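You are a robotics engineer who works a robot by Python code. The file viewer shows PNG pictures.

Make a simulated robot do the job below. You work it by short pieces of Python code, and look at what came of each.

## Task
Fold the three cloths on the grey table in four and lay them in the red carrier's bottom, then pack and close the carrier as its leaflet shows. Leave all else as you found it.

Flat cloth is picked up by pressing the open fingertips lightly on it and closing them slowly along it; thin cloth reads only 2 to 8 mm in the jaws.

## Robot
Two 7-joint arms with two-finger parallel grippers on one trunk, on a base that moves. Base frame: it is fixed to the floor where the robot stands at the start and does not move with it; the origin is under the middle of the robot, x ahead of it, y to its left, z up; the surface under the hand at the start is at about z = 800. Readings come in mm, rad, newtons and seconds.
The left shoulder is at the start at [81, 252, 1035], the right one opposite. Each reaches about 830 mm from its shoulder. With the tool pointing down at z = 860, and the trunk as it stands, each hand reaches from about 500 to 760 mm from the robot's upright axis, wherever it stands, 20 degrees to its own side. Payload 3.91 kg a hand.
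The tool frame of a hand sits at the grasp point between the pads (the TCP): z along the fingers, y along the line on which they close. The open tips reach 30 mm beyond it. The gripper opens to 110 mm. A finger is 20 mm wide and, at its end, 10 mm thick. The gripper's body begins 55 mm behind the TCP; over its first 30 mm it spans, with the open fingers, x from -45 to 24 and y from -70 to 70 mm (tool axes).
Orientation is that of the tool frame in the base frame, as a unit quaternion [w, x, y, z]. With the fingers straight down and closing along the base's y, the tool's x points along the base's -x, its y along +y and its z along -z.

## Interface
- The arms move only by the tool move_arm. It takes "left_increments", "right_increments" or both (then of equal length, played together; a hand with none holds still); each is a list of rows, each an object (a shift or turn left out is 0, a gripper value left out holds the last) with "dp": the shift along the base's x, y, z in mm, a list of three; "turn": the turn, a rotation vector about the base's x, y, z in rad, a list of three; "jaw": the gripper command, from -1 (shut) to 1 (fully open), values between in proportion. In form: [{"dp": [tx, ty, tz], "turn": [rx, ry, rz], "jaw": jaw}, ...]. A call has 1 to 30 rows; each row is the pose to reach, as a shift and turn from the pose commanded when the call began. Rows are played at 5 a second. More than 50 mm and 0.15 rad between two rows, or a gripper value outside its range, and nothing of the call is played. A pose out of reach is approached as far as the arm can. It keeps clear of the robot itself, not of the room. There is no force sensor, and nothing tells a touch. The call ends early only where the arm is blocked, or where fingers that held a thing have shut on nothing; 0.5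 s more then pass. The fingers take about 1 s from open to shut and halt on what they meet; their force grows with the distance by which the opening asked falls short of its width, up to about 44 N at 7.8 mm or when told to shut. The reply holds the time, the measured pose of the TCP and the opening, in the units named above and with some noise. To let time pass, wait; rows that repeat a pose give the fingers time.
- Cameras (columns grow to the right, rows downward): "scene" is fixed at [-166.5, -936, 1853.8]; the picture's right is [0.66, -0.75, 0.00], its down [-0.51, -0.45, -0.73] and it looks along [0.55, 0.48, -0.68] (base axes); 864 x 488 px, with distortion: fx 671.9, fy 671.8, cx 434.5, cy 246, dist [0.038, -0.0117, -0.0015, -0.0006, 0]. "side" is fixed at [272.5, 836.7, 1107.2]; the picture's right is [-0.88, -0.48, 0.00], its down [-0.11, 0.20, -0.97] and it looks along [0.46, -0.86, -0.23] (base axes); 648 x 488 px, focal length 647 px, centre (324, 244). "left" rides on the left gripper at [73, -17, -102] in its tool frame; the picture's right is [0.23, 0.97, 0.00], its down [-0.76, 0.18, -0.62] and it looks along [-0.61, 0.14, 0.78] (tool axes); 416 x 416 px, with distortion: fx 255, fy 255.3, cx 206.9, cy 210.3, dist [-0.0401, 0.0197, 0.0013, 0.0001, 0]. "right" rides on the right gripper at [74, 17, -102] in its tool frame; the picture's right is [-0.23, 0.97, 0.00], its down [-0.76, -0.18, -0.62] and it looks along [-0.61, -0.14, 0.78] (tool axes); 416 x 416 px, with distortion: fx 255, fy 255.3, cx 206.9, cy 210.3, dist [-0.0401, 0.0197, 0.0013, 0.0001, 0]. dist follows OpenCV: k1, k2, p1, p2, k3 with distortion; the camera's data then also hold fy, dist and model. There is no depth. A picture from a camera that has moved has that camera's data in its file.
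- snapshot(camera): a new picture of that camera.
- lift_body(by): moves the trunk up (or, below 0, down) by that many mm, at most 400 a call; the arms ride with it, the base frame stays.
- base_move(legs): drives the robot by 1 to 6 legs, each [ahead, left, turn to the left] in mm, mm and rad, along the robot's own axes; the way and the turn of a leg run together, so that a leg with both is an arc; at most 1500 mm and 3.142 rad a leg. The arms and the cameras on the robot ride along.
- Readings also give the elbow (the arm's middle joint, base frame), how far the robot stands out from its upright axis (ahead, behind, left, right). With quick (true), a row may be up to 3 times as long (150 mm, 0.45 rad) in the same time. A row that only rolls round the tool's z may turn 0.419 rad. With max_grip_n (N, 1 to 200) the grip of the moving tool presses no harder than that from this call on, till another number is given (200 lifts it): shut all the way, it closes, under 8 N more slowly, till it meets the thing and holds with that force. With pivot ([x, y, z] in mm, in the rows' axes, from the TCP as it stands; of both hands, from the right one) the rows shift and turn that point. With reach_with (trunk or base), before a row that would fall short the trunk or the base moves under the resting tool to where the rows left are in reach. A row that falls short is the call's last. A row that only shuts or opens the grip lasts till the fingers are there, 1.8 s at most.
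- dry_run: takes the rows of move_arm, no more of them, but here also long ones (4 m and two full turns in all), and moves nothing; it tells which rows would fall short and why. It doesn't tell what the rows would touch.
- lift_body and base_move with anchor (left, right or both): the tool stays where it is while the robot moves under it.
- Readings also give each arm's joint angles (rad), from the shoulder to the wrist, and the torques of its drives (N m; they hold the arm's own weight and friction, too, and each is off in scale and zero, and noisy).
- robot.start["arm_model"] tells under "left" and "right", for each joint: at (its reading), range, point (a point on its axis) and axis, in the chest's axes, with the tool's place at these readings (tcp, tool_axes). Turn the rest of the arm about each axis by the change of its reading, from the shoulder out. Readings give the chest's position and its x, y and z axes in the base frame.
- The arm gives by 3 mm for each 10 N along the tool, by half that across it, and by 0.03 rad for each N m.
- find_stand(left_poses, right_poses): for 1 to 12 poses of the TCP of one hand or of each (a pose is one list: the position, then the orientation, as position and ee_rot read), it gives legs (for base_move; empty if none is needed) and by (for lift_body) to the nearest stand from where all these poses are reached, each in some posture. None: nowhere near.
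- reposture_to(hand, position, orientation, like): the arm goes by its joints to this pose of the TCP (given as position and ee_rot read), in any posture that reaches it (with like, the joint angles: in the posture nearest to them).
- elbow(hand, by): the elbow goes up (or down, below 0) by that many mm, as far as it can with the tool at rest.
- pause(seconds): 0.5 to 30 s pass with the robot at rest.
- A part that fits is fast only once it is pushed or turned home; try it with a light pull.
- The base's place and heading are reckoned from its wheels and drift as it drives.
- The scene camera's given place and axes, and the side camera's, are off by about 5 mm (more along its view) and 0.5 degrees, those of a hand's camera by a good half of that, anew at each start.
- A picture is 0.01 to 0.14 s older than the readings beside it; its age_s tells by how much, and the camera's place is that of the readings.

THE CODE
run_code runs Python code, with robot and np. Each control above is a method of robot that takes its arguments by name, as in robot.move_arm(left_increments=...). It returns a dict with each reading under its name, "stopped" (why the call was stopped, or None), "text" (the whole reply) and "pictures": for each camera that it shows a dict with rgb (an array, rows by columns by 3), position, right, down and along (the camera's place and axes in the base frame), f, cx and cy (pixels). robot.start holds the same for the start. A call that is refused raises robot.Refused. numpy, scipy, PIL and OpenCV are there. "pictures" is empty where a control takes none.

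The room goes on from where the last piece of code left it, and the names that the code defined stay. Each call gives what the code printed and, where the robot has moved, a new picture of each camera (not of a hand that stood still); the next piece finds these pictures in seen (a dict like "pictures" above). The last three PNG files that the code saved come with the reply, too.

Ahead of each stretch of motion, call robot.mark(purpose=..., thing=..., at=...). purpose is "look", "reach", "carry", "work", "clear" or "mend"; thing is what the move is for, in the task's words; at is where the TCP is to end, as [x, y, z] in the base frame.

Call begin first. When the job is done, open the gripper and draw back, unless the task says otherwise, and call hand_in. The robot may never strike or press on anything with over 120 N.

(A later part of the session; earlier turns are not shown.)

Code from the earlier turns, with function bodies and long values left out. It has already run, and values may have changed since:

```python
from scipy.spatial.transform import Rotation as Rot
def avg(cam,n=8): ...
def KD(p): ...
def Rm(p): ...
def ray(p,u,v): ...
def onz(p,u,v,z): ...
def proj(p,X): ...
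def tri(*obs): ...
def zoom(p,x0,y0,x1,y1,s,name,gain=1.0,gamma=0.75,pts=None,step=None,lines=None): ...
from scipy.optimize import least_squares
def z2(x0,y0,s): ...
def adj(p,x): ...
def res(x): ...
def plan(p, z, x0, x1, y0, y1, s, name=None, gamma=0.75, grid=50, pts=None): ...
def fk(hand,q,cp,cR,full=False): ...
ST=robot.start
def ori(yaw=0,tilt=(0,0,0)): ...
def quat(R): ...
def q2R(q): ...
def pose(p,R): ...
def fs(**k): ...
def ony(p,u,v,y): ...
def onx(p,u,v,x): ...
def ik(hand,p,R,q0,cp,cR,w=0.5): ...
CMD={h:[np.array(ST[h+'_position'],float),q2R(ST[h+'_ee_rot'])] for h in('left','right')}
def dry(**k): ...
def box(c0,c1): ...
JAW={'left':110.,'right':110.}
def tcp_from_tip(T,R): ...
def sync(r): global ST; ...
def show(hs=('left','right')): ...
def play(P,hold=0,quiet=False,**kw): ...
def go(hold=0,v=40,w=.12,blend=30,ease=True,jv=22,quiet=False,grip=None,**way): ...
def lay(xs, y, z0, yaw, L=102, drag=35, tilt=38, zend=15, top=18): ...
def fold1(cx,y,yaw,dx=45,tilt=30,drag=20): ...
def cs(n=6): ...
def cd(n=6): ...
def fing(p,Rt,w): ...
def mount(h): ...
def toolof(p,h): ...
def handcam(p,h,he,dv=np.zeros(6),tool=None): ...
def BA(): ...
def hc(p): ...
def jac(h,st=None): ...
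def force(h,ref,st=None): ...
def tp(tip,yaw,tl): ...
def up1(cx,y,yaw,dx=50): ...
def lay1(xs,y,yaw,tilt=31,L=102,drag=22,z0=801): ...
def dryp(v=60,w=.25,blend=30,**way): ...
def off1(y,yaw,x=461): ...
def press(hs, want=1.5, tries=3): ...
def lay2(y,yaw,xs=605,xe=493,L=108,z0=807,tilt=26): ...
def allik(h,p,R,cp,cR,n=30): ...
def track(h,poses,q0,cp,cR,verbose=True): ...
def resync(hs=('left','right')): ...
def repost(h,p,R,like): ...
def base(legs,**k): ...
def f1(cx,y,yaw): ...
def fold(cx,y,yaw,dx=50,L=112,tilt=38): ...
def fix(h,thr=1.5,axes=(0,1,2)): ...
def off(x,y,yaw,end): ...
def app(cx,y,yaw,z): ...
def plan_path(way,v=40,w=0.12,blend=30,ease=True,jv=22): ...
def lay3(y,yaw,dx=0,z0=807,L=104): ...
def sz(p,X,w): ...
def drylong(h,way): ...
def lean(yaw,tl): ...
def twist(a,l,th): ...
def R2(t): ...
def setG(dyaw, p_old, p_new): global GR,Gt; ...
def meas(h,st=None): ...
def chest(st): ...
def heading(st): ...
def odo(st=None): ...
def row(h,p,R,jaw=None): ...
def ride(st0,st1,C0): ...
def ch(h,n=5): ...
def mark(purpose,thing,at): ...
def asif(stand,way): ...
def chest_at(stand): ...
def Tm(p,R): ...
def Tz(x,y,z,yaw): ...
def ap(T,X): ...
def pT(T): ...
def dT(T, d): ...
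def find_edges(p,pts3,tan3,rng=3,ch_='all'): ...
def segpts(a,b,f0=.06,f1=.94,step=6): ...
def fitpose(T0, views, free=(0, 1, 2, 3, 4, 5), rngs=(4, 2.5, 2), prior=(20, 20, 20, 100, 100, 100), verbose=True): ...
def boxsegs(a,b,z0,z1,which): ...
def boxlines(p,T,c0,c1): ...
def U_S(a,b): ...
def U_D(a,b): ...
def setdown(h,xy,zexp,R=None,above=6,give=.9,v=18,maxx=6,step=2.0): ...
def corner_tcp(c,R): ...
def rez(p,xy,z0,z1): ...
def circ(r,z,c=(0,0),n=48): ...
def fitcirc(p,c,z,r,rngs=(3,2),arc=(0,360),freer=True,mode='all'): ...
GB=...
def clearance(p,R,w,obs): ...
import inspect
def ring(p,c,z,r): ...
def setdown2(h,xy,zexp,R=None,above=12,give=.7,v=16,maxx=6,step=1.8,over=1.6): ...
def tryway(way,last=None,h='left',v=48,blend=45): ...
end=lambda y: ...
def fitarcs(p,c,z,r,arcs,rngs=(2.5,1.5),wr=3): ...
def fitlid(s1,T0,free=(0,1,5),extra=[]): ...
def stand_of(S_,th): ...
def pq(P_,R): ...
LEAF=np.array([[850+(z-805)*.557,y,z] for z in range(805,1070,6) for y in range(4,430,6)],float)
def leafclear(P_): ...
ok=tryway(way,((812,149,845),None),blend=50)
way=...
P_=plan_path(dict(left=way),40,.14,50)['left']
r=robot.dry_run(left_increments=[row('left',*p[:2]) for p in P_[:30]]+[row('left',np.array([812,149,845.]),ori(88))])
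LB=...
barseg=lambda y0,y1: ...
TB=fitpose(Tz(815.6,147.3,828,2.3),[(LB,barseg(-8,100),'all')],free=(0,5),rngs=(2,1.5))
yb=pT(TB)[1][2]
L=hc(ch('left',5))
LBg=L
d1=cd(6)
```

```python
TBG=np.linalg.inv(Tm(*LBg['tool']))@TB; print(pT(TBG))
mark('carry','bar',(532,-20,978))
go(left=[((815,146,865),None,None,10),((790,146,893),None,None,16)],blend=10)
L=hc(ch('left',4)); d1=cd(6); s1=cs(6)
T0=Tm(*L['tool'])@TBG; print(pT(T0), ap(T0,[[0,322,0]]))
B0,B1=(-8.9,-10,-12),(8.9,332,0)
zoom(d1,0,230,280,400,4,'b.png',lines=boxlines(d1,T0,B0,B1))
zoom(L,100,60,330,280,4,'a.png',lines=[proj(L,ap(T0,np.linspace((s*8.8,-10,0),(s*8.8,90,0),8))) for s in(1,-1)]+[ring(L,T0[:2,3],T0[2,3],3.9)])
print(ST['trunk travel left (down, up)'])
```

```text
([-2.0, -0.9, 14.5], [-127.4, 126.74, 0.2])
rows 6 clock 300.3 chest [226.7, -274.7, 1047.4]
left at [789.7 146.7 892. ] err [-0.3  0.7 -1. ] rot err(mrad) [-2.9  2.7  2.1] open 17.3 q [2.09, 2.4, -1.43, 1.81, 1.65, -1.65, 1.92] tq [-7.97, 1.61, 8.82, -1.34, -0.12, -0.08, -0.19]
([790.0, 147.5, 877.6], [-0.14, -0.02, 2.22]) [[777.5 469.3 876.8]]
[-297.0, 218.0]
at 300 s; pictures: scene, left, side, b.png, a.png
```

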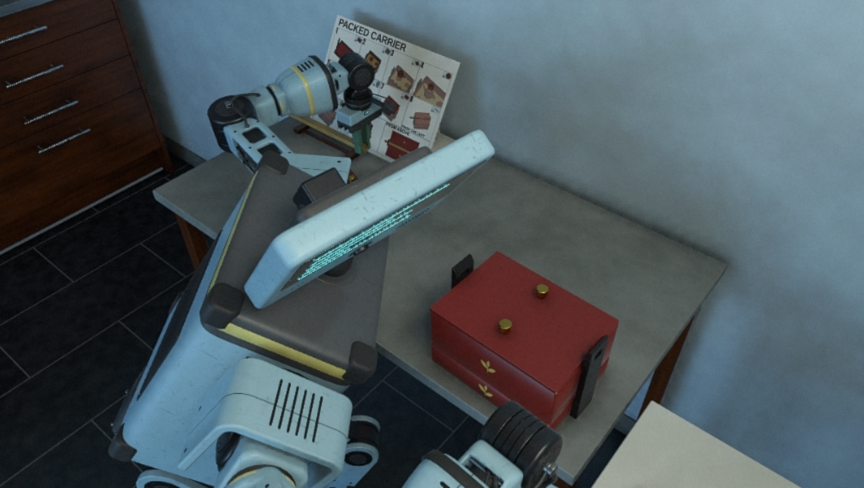

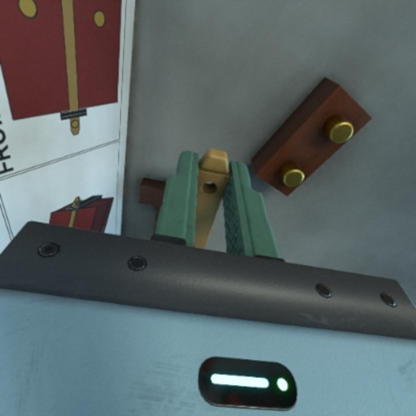

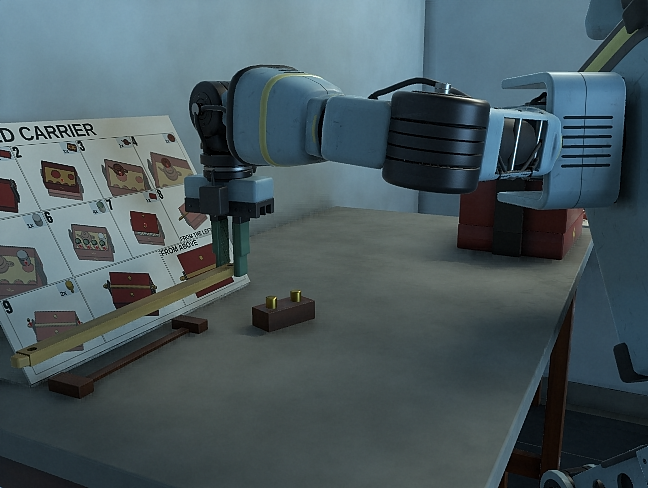

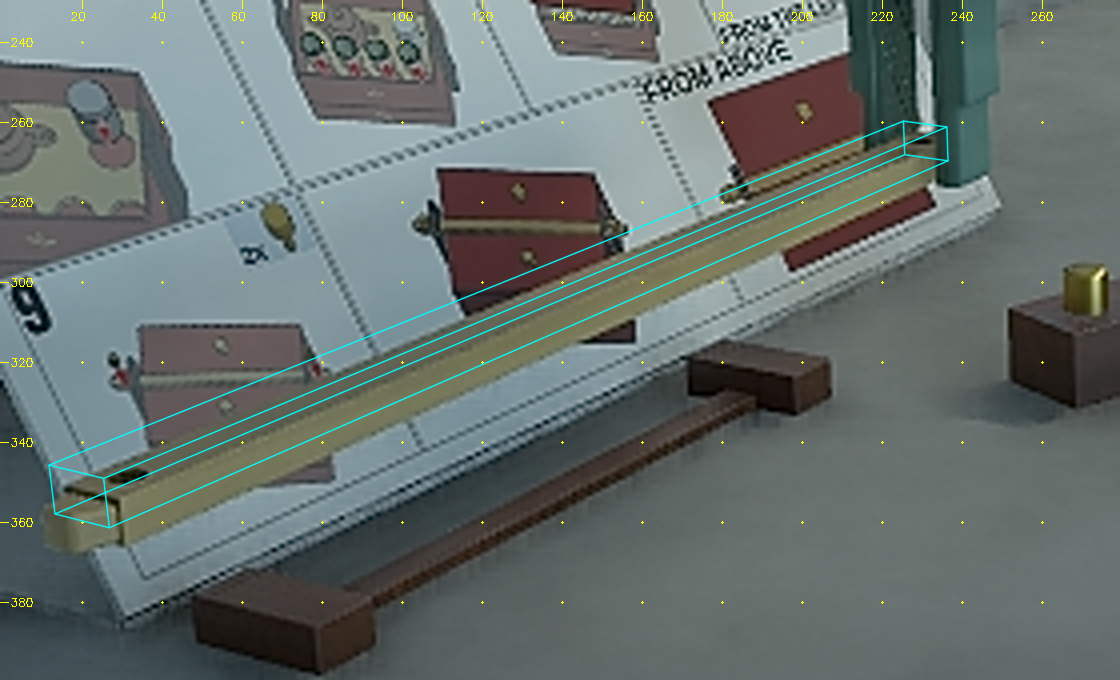

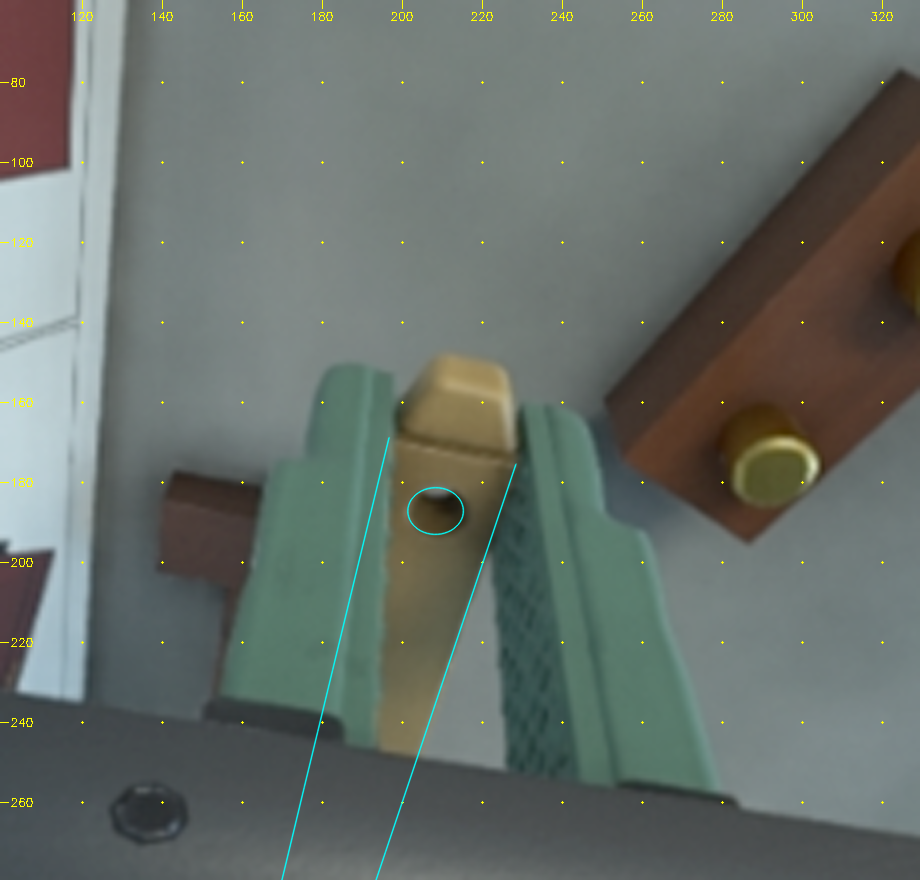

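```python
print(proj(d1,np.array([[764.9,475,876.9]])))
c0=chest(ST); e0={h:meas(h)[0]-CMD[h][0] for h in CMD}; p0={h:meas(h)[0] for h in CMD}
r=robot.lift_body(by=100); sync(r); print(r['stopped'],r['text'][:200])
for h in CMD: print(h,meas(h)[0]-p0[h]); CMD[h][0]=CMD[h][0]+[0,0,100]
show(); print(c0,chest(ST)); cp,cR=chest(ST); print(fk('left',ST['left_joint angles'],cp,cR,True)[2], ST['stands out'], ST['right_elbow'])
```

```text
[[ 31.4 348.1]]
None clock: 302.0
left_position: [800.0, 111.8, 991.3]
left_ee_rot: [-0.002, -0.707, 0.707, -0.002]
left_gripper_width: 17.3
left_joint angles: [1.401, 2.435, -1.401, 1.81, 1.998, -1.211, 1.843]
left_joint
left [-0.3 -0.8 99.3]
right [ 0.4 -0.6 99.3]
left at [789.5 145.9 991.3] err [-0.5 -0.1 -1.7] rot err(mrad) [-5.7 -0.2  0.7] open 17.3 q [1.4, 2.44, -1.4, 1.81, 2.0, -1.21, 1.84] tq [-5.56, 10.19, 7.74, -4.06, -0.16, -0.02, -0.16]
right at [ 188.6 -743.4 1109.5] err [ 0.3  0.  -0.3] rot err(mrad) [ 2.   0.2 -2. ] open 40.5 q [0.09, 2.17, 0.63, 2.02, 2.13, -1.48, -0.35] tq [11.83, 7.13, 7.75, -4.72, 0.2, -0.23, -0.01]
(array([ 231.8, -262.8, 1047.4]), array([[ 0.5,  0.8,  0.3],
       [-0.6,  0.6, -0.4],
       [-0.6, -0. ,  0.8]])) (array([ 220.9, -249.2, 1142. ]), array([[ 0.6,  0.8,  0.3],
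       [-0.7,  0.6, -0.4],
       [-0.5,  0. ,  0.9]]))
[[ 373.8 -148.9 1132.9]
 [ 428.3 -105.  1132.9]
 [ 440.7  -16.9 1178.5]
 [ 498.6  188.1 1277.3]
 [ 598.7  192.5 1254.5]
 [ 789.1  147.5 1181.4]
 [ 789.2  147.2 1126.4]] [470.0, 290.0, 750.0, 600.0] [-130.0, -662.0, 1310.8]
at 302 s; pictures: scene, right, left, side
```

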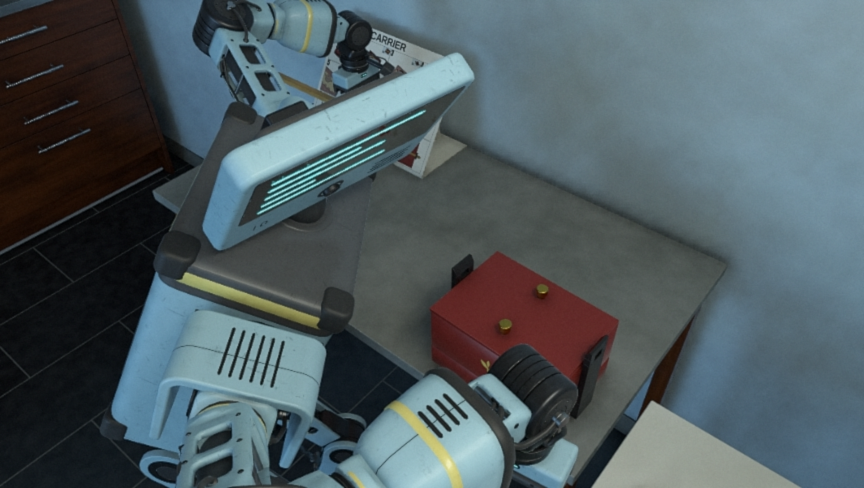

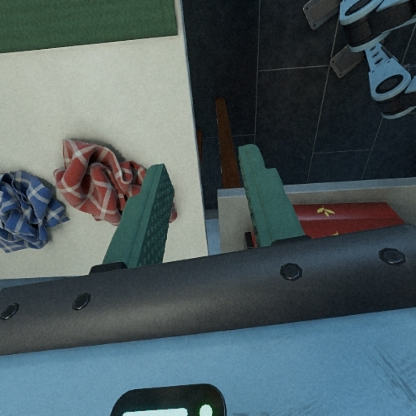

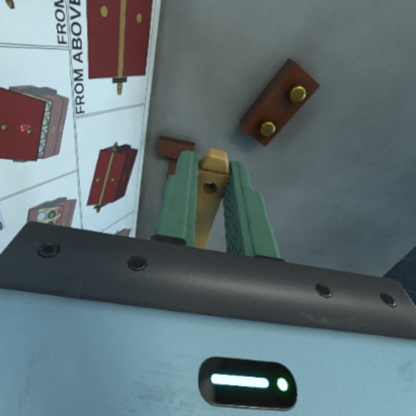

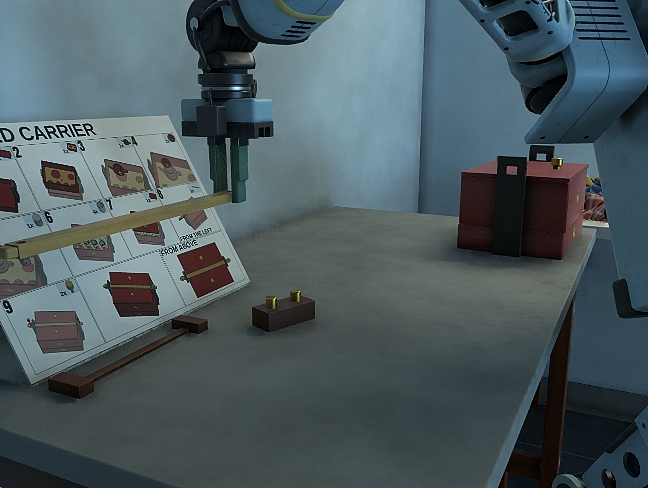

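```python
def row_u(h,p,R,prev):
    r=row(h,p,R); v=np.array(r['turn']); a=np.linalg.norm(v)
    if a>1e-6:
        c=[v*(a+k*2*np.pi)/a for k in(-1,0,1)]; v=min(c,key=lambda u:np.linalg.norm(u-prev))
    r['turn']=[float(x) for x in v]; return r,v
def dry_as(stand,way,h='left'):
    w=asif(stand,way) if stand is not None else way; rows=[]; prev=np.zeros(3)
    for p,R in w: r,prev=row_u(h,p,R,prev); rows.append(r)
    t=robot.dry_run(**{h+'_increments':rows})['text']; return t
def stand_of(S_,th):
    t=np.radians(th); b=np.array(S_,float)-Rot.from_euler('z',t).as_matrix()[:2,:2]@[64,253]; return np.array([b[0],b[1],t])
seq=[((545,100,990),60),((545,60,990),10),((540,30,985),-40),((532,0,978),-90),((532,-100,978),-90),((532,-200,978),-90),((532,-290,978),-90),((532,-368,978),-90),((532,-360,1030),-90),((600,-200,1000),-70),((726,146,900),-20),((726,146,855),-20),((726,146,900),-20),((620,-150,1020),-60),((532,-366,1030),-90),((532,-366,990),-90),((532,-366,1030),-90),((620,-150,1000),-60),((712,107,900),-20),((712,107,855),-20),((712,107,900),-20),((680,-200,1020),-50),((620,-450,1045),-70),((532,-689,1045),-90),((532,-689,990),-90)]
sq=[(np.array(p,float),ori(y)) for p,y in seq]
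for S_,th in [((250,-200),-40),((250,-200),-30),((280,-200),-40),((250,-200),-51),((220,-180),-40),((280,-190),-30)]:
    st=stand_of(S_,th); print(S_,th,st.round(2),dry_as(st,sq)[:260])
Rr=hc(ch('right',4)); plan(Rr,800,-100,700,-1100,-100,1.1,'a.png',grid=100)
print(onz(Rr,180,0,800),onz(Rr,207,250,800))
```

```text
(250, -200) -40 [  38.4 -352.7   -0.7] every row is in reach
(250, -200) -30 [  68.1 -387.1   -0.5] every row is in reach
(280, -200) -40 [  68.3 -352.7   -0.7] every row is in reach
(250, -200) -51 [  13.1 -309.5   -0.9] every row is in reach
(220, -180) -40 [   8.3 -332.7   -0.7] every row is in reach
(280, -190) -30 [  98.1 -377.1   -0.5] every row is in reach
[ 102.6 -771.6  800. ] [ 561.1 -759.8  800. ]
at 302 s; pictures: scene, side, a.png
```

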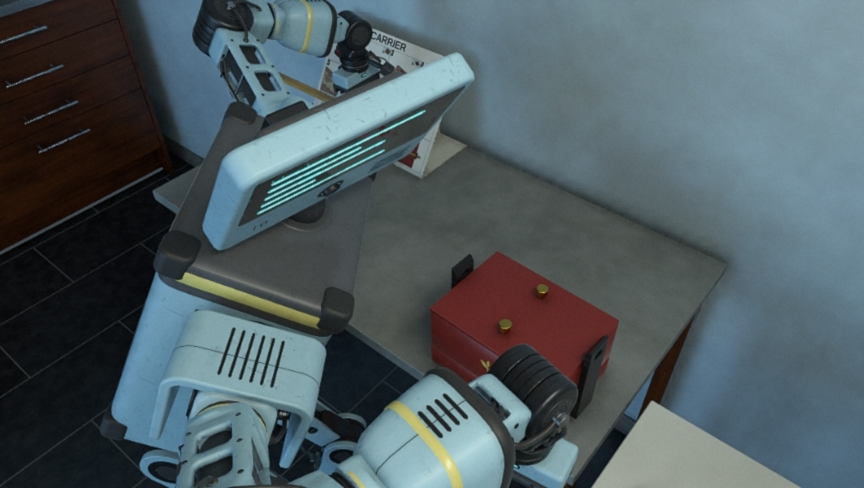

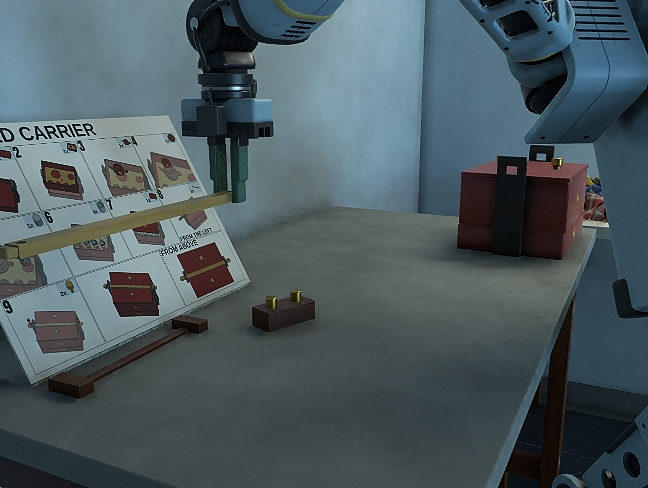

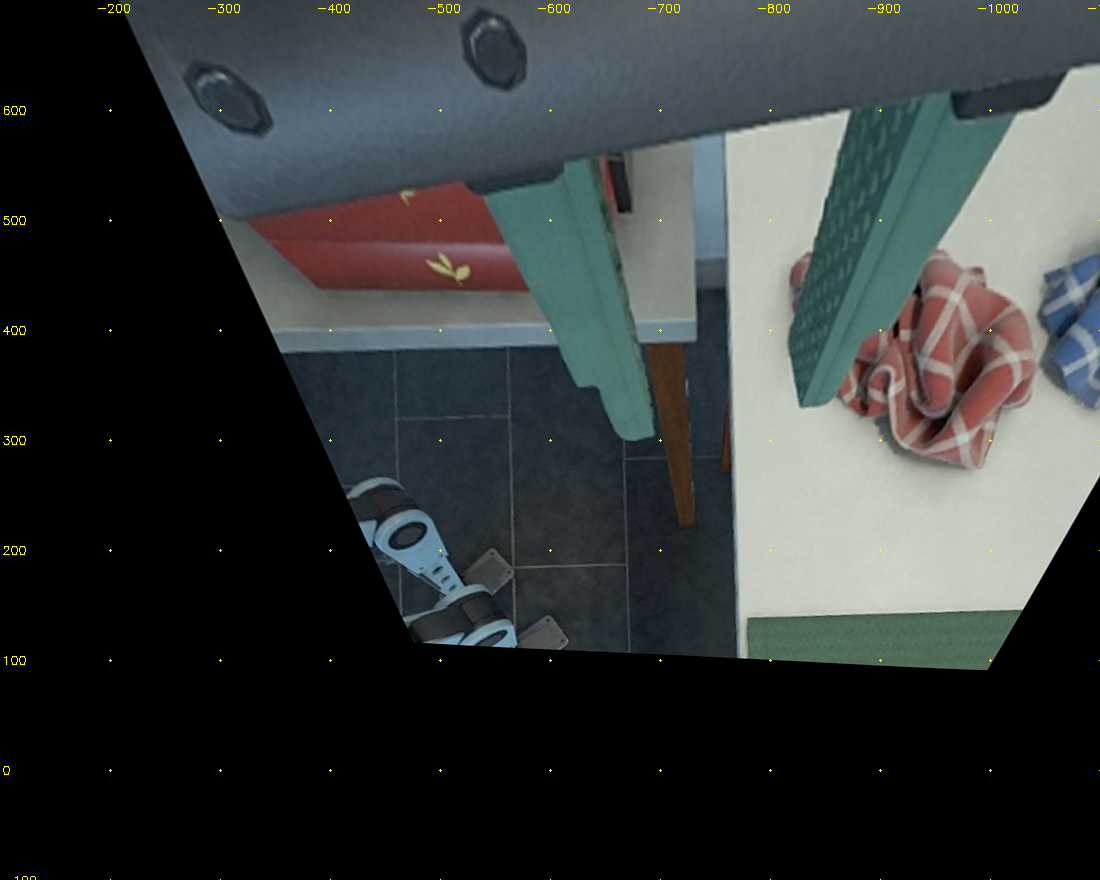

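```python
st=stand_of((255,-200),-42); o=odo(); print(st,o)
dth=st[2]-o[2]; d=Rot.from_euler('z',-o[2]).as_matrix()[:2,:2]@(st[:2]-o[:2])
V=np.array([[np.sin(dth),-(1-np.cos(dth))],[1-np.cos(dth),np.sin(dth)]])/dth; leg=[*np.linalg.solve(V,d).round(1).tolist(),round(float(dth),4)]; print(leg)
DS=cd(8); SS=cs(8)
r=base([leg])
d1=cd(8); s1=cs(8); L=hc(ch('left',4))
T0=Tm(*L['tool'])@TBG; print(pT(T0), ap(T0,[[0,322,0]]))
zoom(d1,200,130,648,330,2.6,'b.png',lines=boxlines(d1,T0,B0,B1))
zoom(DS,485,135,575,195,12,'a.png',gamma=.5)
```

```text
(a, l, th)
[  38.1 -345.2   -0.7] [ 191.2 -214.2   -0.9]
[-10.1, -201.5, 0.1595]
odo [36.187, -345.553, -0.733] heading -0.7328 stands [470.0, 290.0, 750.0, 600.0] clock 304.5
left at [573.5 105.3 990.7] err [-0.3 -0.1 -2.3] rot err(mrad) [2.8 0.3 2.3] open 17.3 q [1.4, 2.43, -1.4, 1.81, 1.99, -1.21, 1.85] tq [-6.02, 9.55, 7.62, -4.0, -0.11, -0.07, -0.16]
right at [ 121.6 -868.2 1109.9] err [0.3 0.2 0.1] rot err(mrad) [ 0.5 -1.3 -2.9] open 40.5 q [0.09, 2.17, 0.63, 2.02, 2.13, -1.48, -0.35] tq [11.67, 7.83, 7.01, -4.83, 0.09, -0.13, 0.01]
([573.4, 106.1, 976.5], [0.25, -0.18, 11.31]) [[510.3 421.9 977.9]]
at 304 s; pictures: scene, right, left, side, b.png, a.png
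```

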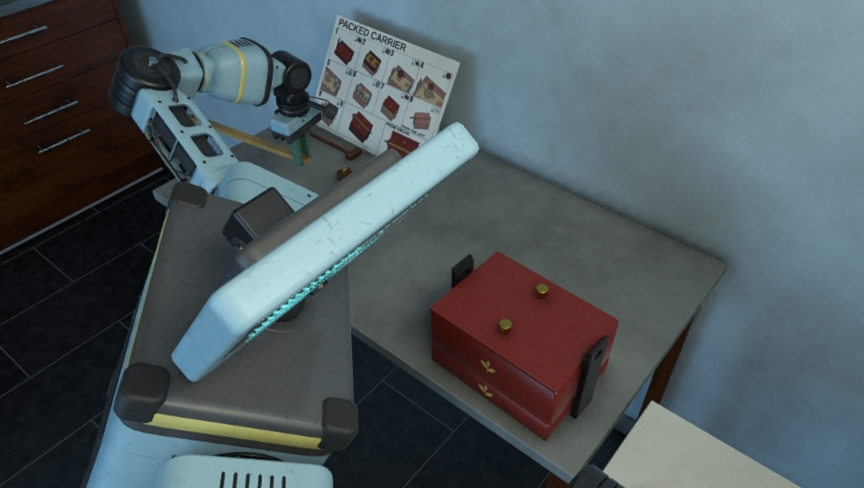

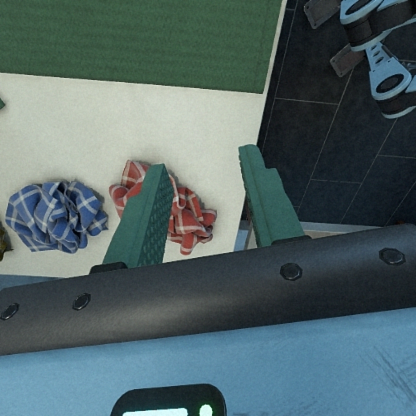

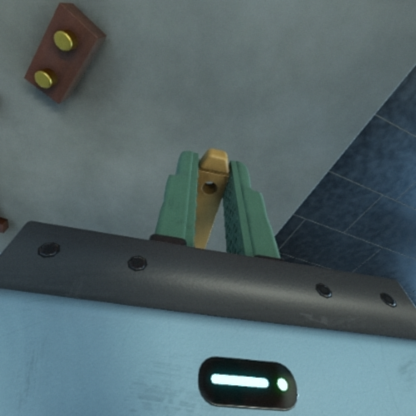

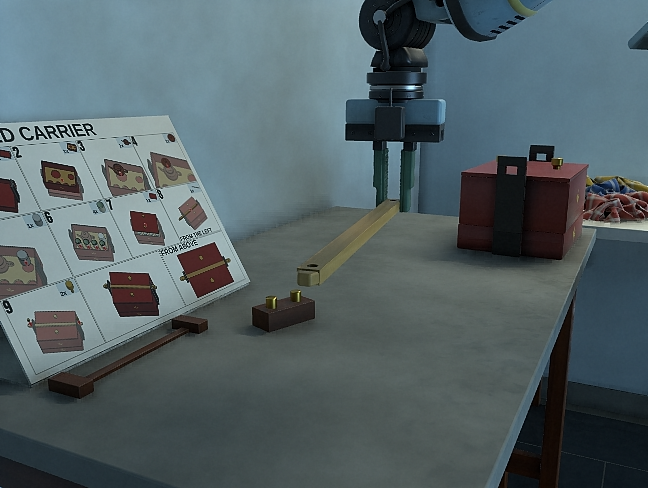

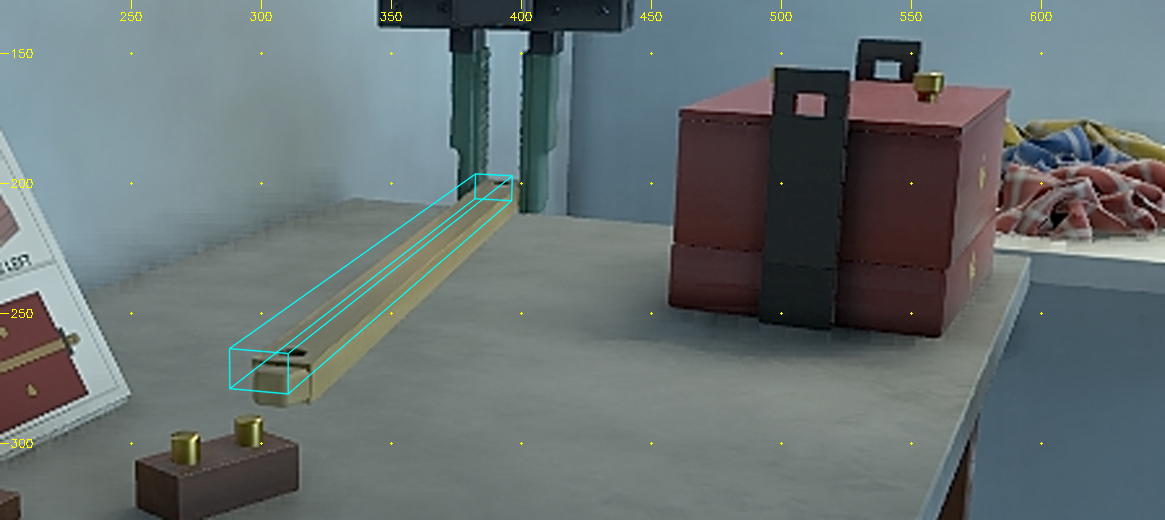

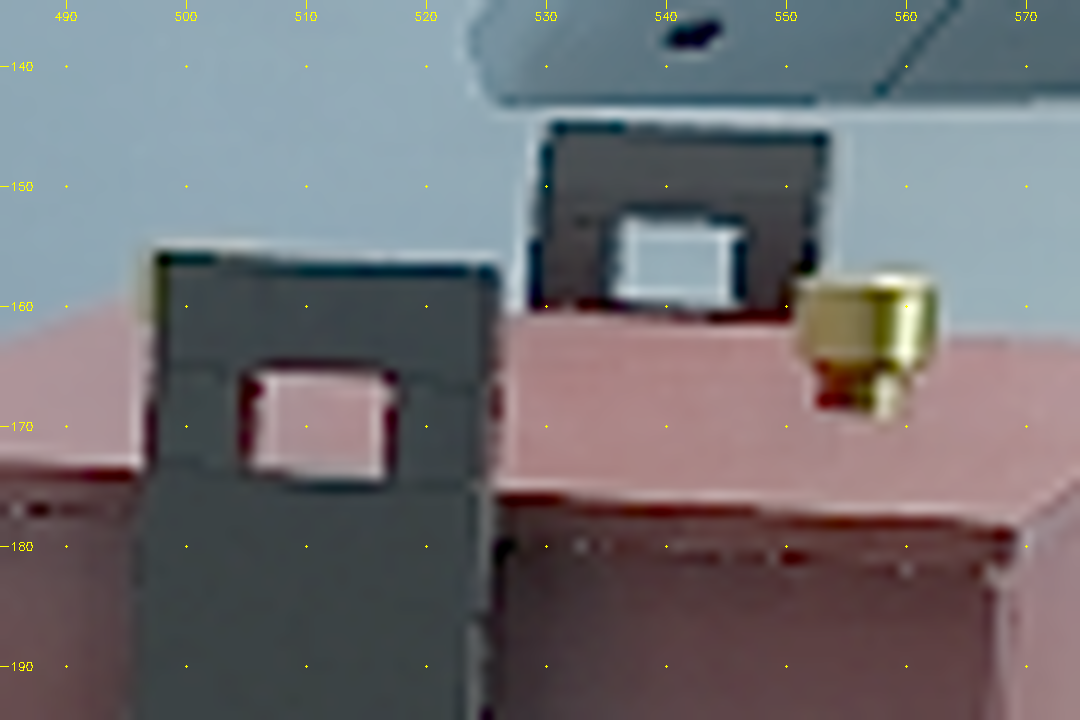

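```python
def play(P,hold=0,quiet=False,**kw):
    H=list(P); P={h:list(P[h])+[P[h][-1]]*hold for h in H}; n=len(P[H[0]]); k=int(np.ceil(n/30)); cuts=np.linspace(0,n,k+1).round().astype(int)
    for a,b in zip(cuts[:-1],cuts[1:]):
        rows={}
        for h in H:
            rows[h+'_increments']=[]; last=JAW[h]; prev=np.zeros(3)
            for p,R,j in P[h][a:b]:
                rr,prev=row_u(h,p,R,prev)
                if abs(j-last)>1e-6: rr['jaw']=float(np.clip(j/55-1,-1,1)); last=j
                rows[h+'_increments'].append(rr)
        r=robot.move_arm(**rows,**kw); sync(r)
        bad=r['stopped'] or 'short' in r['text']
        for h in H: CMD[h]=[np.array(P[h][b-1][0]),P[h][b-1][1]]; JAW[h]=P[h][b-1][2]
        if bad:
            print('!!',r['text']); raise RuntimeError('stopped')
    if not quiet: print('rows',n,'clock',r['clock'],'chest',r['chest position']); show(H)
    return r
def dry_exact(P_,h='left'):
    rows=[];prev=np.zeros(3)
    for p in P_[:30]: rr,prev=row_u(h,p[0],p[1],prev); rows.append(rr)
    t=robot.dry_run(**{h+'_increments':rows})['text']; print(t[:300]); return 'every row is in reach' in t
way=[((548,75,992),ori(45)),((538,30,990),ori(-20)),((536,-14,985),ori(-90.3))]
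P_=plan_path(dict(left=way),40,.125,30)['left']; tips=np.array([ap(Tm(p,R)@TBG,[[0,343,-6]])[0] for p,R,_ in P_])
print(len(P_),tips.round(0).astype(int).tolist(), min(np.linalg.norm(LEAF-t,axis=1).min() for t in tips))
if dry_exact(P_):
    mark('carry','bar',(536,-14,984))
    go(left=way,w=.125)
    d1=cd(8); s1=cs(8); L=hc(ch('left',4))
    T0=Tm(*L['tool'])@TBG; print(pT(T0), ap(T0,[[0,322,0]]),ST['left_elbow'])
    zoom(d1,430,140,560,220,9,'b.png',gamma=.55,lines=boxlines(d1,T0,B0,B1))
    zoom(s1,330,180,490,300,7,'c.png',gamma=.6,lines=boxlines(s1,T0,B0,B1))
```

```text
28 [[528, 446, 973], [567, 445, 973], [607, 438, 973], [645, 427, 973], [683, 410, 973], [719, 388, 972], [752, 362, 972], [783, 331, 972], [811, 296, 972], [835, 257, 972], [854, 216, 972], [870, 171, 971], [880, 125, 971], [886, 78, 971], [886, 31, 971], [881, -17, 970], [871, -63, 970], [856, -108, 970], [836, -151, 969], [811, -191, 969], [783, -227, 968], [751, -260, 968], [716, -289, 967], [678, -313, 967], [637, -333, 966], [596, -347, 966], [553, -356, 965], [532, -359, 965]] 49.50057796209974
every row is in reach
rows 28 clock 311.0 chest [64.4, -381.9, 1141.9]
left at [535.8 -15.  983.2] err [-0.2 -1.  -1.8] rot err(mrad) [1.4 1.4 7.7] open 17.3 q [1.74, 2.4, -1.35, 2.22, 1.75, -1.45, -1.0] tq [-6.01, 4.08, 7.72, -2.34, -0.12, 0.02, -0.08]
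([534.8, -17.3, 968.7], [-0.34, -0.07, -179.98]) [[ 534.9 -339.3  969. ]] [272.9, 112.1, 1205.1]
at 311 s; pictures: scene, left, side, b.png, c.png
```

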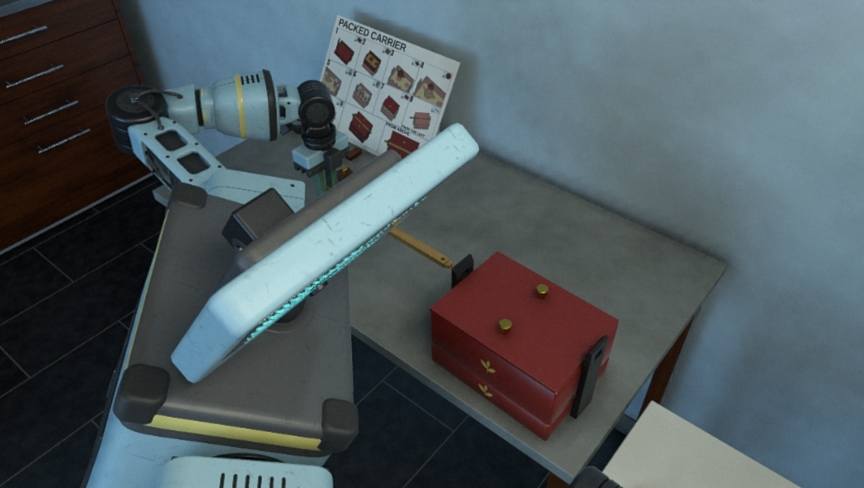

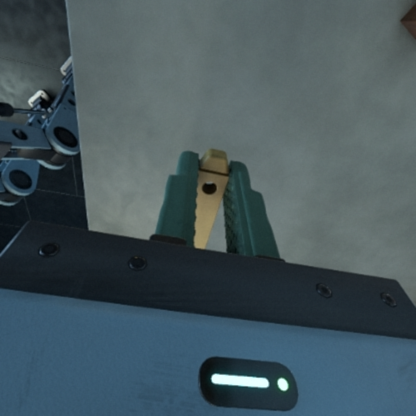

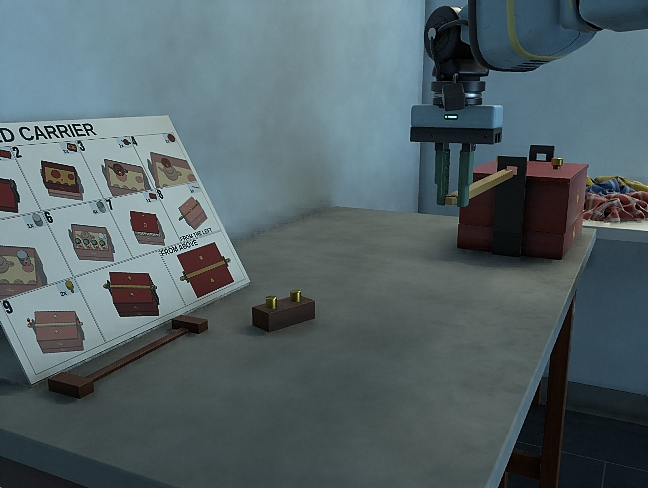

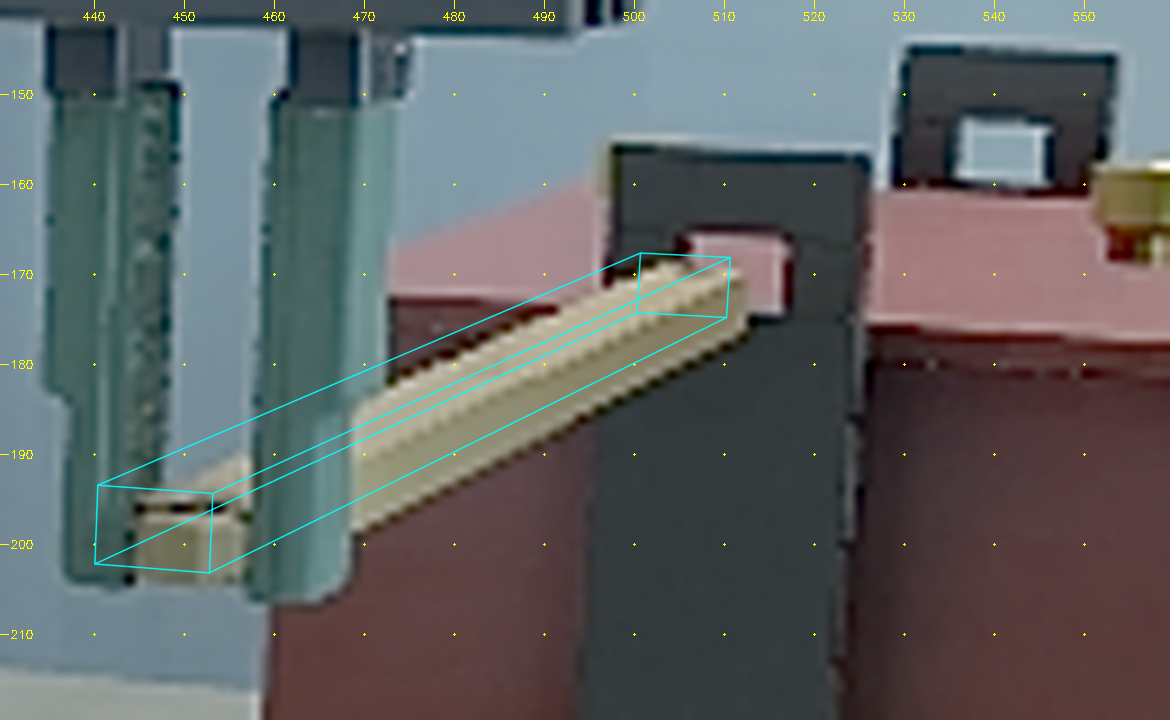

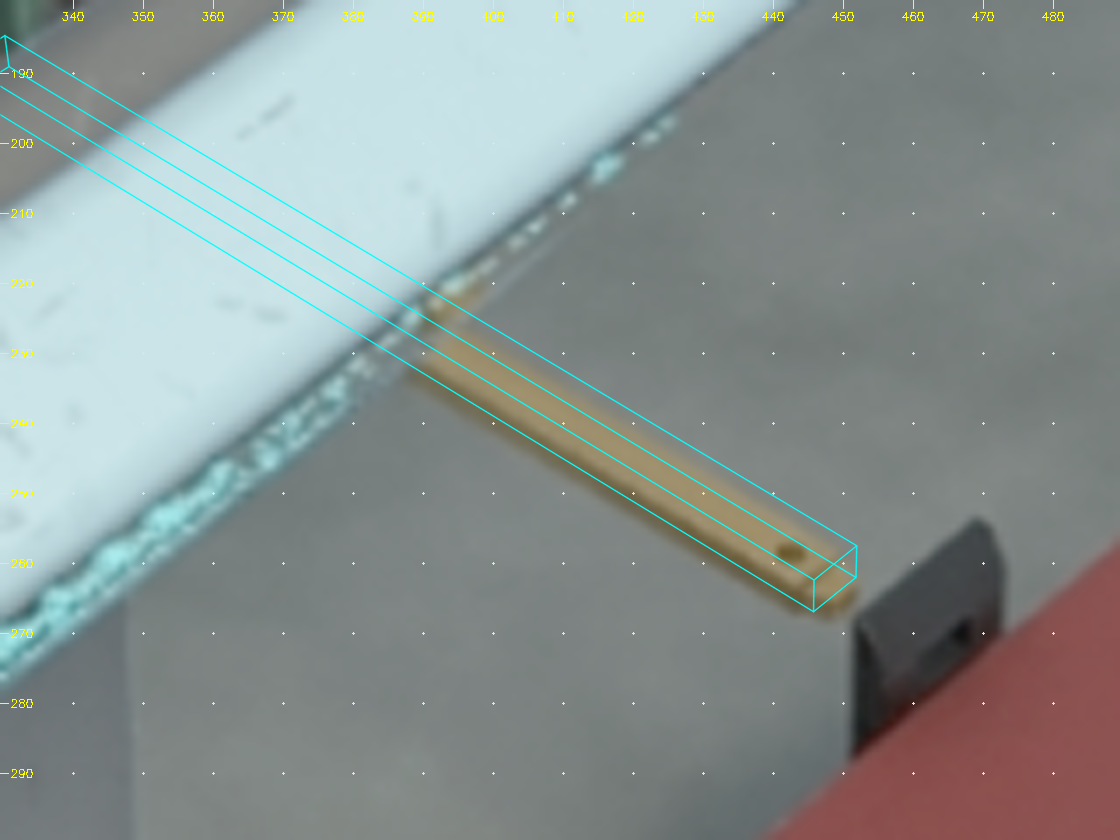

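```python
def barviews(d1,s1,dr,sr,w=8.9,hh=12):
    sg=lambda y0,y1:[segpts((-w,y0,0),(-w,y1,0)),segpts((w,y0,-hh),(w,y1,-hh))]
    return [(d1,sum([sg(*r) for r in dr],[]),'all'),(s1,sum([sg(*r) for r in sr],[]),'all')]
Tg=T0.copy(); Tg[:3,3]+=[-6,0,-2]
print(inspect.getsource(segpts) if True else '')
for hh in (12,13):
    v=barviews(d1,s1,[(170,310)],[(200,325)],hh=hh); v[0][1].append(segpts((8.9,80,-hh),(8.9,170,-hh)))
    Tb=fitpose(Tg,v,free=(0,2,3,5),rngs=(2.5,2,1.5))
    print(hh,ap(Tb,[[0,0,0],[0,322,0]]), proj(s1,ap(Tb,[[0,322,0]])))
zoom(d1,430,140,560,220,9,'b.png',gamma=.55,lines=boxlines(d1,Tb,B0,B1))
zoom(s1,380,210,490,300,10,'c.png',gamma=.6,lines=boxlines(s1,Tb,B0,B1))
# slots
for n,y,px in [('L',-380,[(505.3,165.2),(517.4,165.8),(516.9,174.9),(505,174.2),(497.3,155.7),(526,156.8)]),('R',-662.5,[(535.8,152.4),(545.9,152.9),(545.6,160.3),(535.5,159.8),(529.8,144.6),(553.6,145.5)])]:
    print(n,[np.round(ony(DS,u,v,y),1).tolist() for u,v in px])
```

```text
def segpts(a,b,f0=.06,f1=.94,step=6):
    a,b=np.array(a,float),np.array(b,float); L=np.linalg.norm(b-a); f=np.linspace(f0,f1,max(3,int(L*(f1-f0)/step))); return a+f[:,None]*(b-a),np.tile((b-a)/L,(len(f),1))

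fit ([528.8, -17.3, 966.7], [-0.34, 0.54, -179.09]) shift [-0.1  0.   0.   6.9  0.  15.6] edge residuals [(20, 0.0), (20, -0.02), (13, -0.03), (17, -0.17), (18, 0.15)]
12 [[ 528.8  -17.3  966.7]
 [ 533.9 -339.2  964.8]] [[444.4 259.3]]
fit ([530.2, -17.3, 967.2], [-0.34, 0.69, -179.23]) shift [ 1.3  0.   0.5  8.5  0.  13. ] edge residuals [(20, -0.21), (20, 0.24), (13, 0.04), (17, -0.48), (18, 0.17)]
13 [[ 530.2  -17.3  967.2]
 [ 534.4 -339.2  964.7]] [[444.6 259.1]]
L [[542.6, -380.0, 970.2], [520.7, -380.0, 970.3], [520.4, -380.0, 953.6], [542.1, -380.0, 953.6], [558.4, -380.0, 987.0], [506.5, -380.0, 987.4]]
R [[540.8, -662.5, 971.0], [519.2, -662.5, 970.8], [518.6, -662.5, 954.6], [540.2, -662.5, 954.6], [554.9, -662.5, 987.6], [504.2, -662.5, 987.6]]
at 311 s; pictures: b.png, c.png
```

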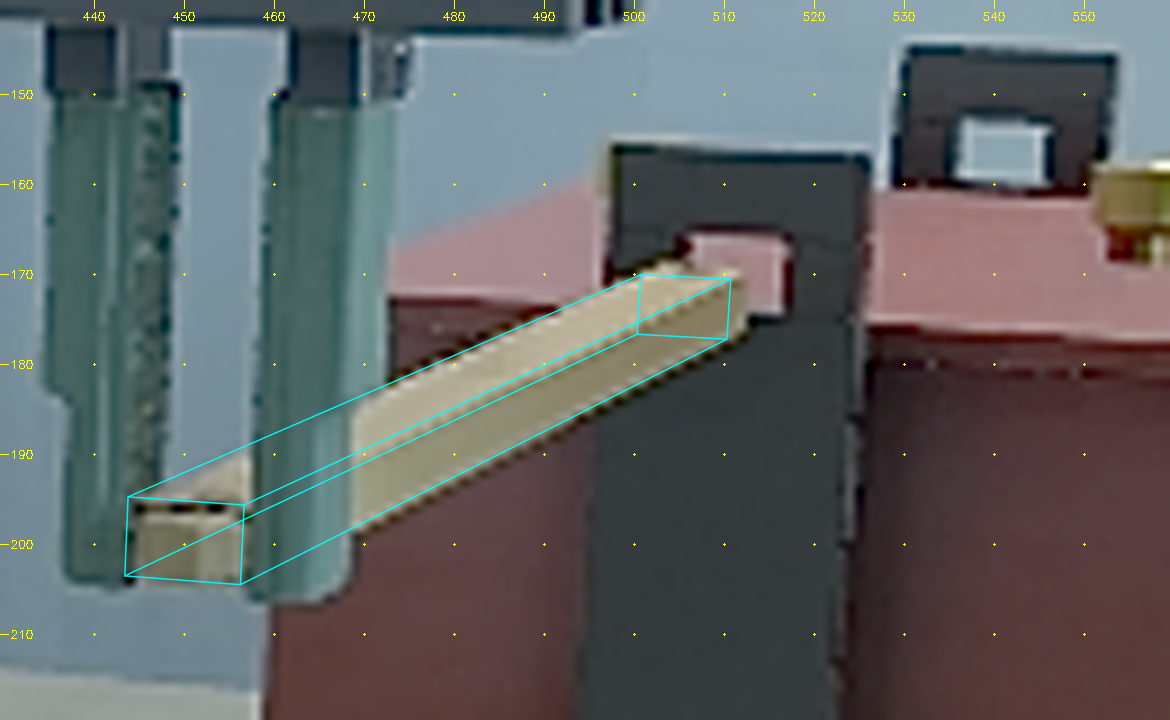

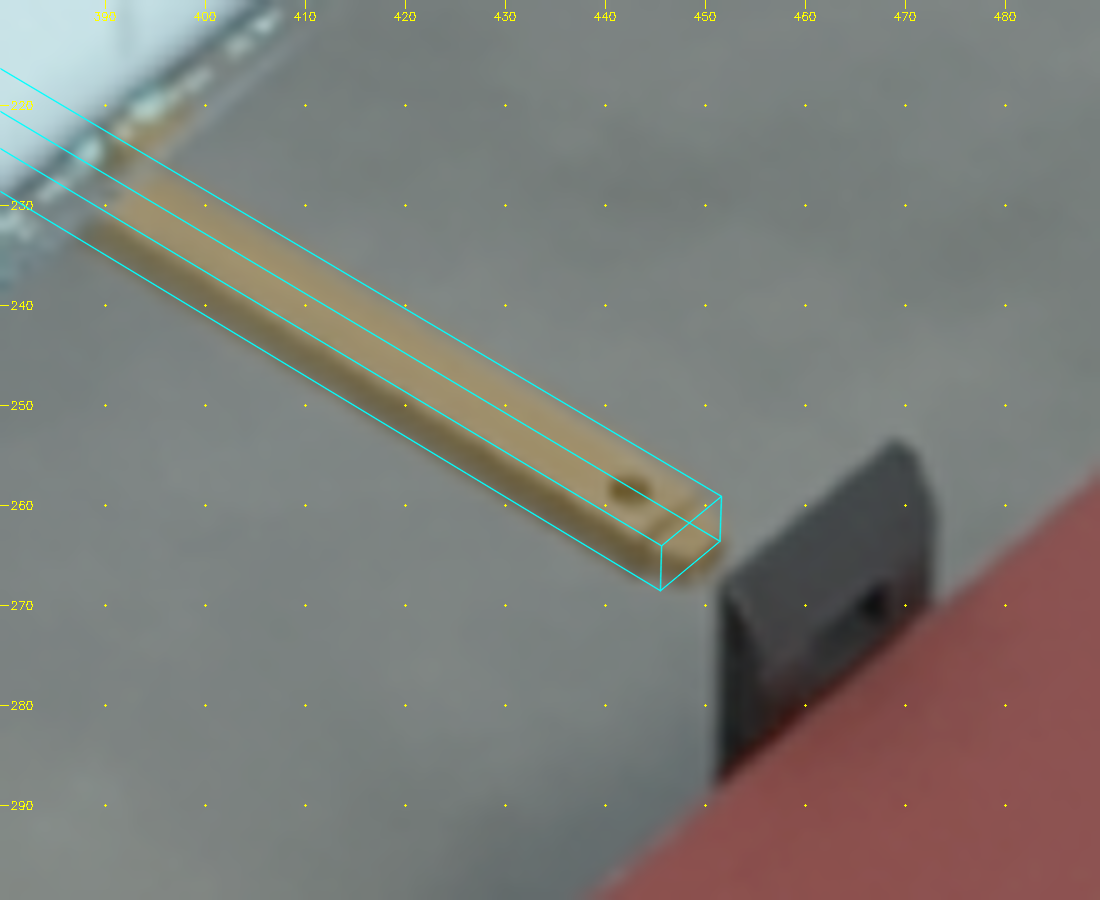

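```python
def fitbar(T0,views,pts,free=(0,1,2,3,5),rngs=(2.5,2,1.5)):
    T=T0.copy(); free=list(free)
    for rg in rngs:
        E=[]
        for p,segs,mode in views:
            for P_,t_ in segs:
                e,n,ok=find_edges(p,ap(T,P_),t_@T[:3,:3].T,rg,mode); E.append((p,P_[ok],e[ok],n[ok]))
        def res(x,split=False):
            d=np.zeros(6); d[free]=x; Tn=dT(T0,d)
            r=[((proj(p,ap(Tn,P_))-e)*n).sum(1) if len(P_) else np.zeros(0) for p,P_,e,n in E]
            q=[(proj(p,ap(Tn,[X]))[0]-uv)*wt for p,X,uv,wt in pts]
            return (r,q) if split else np.concatenate(r+q+[.01*x])
        s=least_squares(res,np.zeros(len(free)),loss='soft_l1',f_scale=.6); d=np.zeros(6); d[free]=s.x; T=dT(T0,d)
    r,q=res(s.x,True); print('edges',[(len(a),round(float(np.median(a)),2)) for a in r if len(a)],'pts',[np.round(a/w[3],2).tolist() for a,w in zip(q,pts)])
    print('holes',np.round(ap(T,[[0,0,0],[0,322,0]]),1).tolist(),pT(T)[1]); return T
zoom(d1,432,180,476,212,24,'a.png',gamma=.5,step=5)
v=barviews(d1,s1,[(170,310)],[(200,325)]); v[0][1].append(segpts((8.9,80,-12),(8.9,170,-12)))
Tb=fitbar(Tb,v,[(s1,(0,322,0),(442.4,258.4),3),(d1,(0,-10,0),(450.8,195.4),3)])
print('table edge in hand frame',onz(L,68,20,800.6),onz(L,88,220,800.6))
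zoom(SS,440,245,485,295,18,'c.png',gamma=.45,step=5,lines=[proj(SS,np.array([[521,y,954],[542,y,954],[542,y,970.5],[521,y,970.5],[521,y,954]])) for y in(-393,)]+[proj(SS,np.array([[506.3,-380,950],[506.3,-380,987.3],[558.3,-380,987.3]]))])
zoom(SS,572,328,617,378,18,'b.png',gamma=.45,step=5,lines=[proj(SS,np.array([[519.2,y,954],[540.2,y,954],[540.2,y,970.5],[519.2,y,970.5],[519.2,y,954]])) for y in(-676,)]+[proj(SS,np.array([[503.7,-676,950],[503.7,-676,987.3],[555.7,-676,987.3],[555.7,-676,950]]))])
```

```text
edges [(20, 0.02), (20, 0.03), (13, -0.09), (17, -0.08), (18, 0.2)] pts [[0.1, -0.19], [0.0, 0.03]]
holes [[527.8, -12.6, 967.6], [533.8, -334.6, 964.7]] [-0.34, 0.8, -178.93]
table edge in hand frame [392.3  23.7 800.6] [ 399.2 -224.   800.6]
at 311 s; pictures: a.png, c.png, b.png
```

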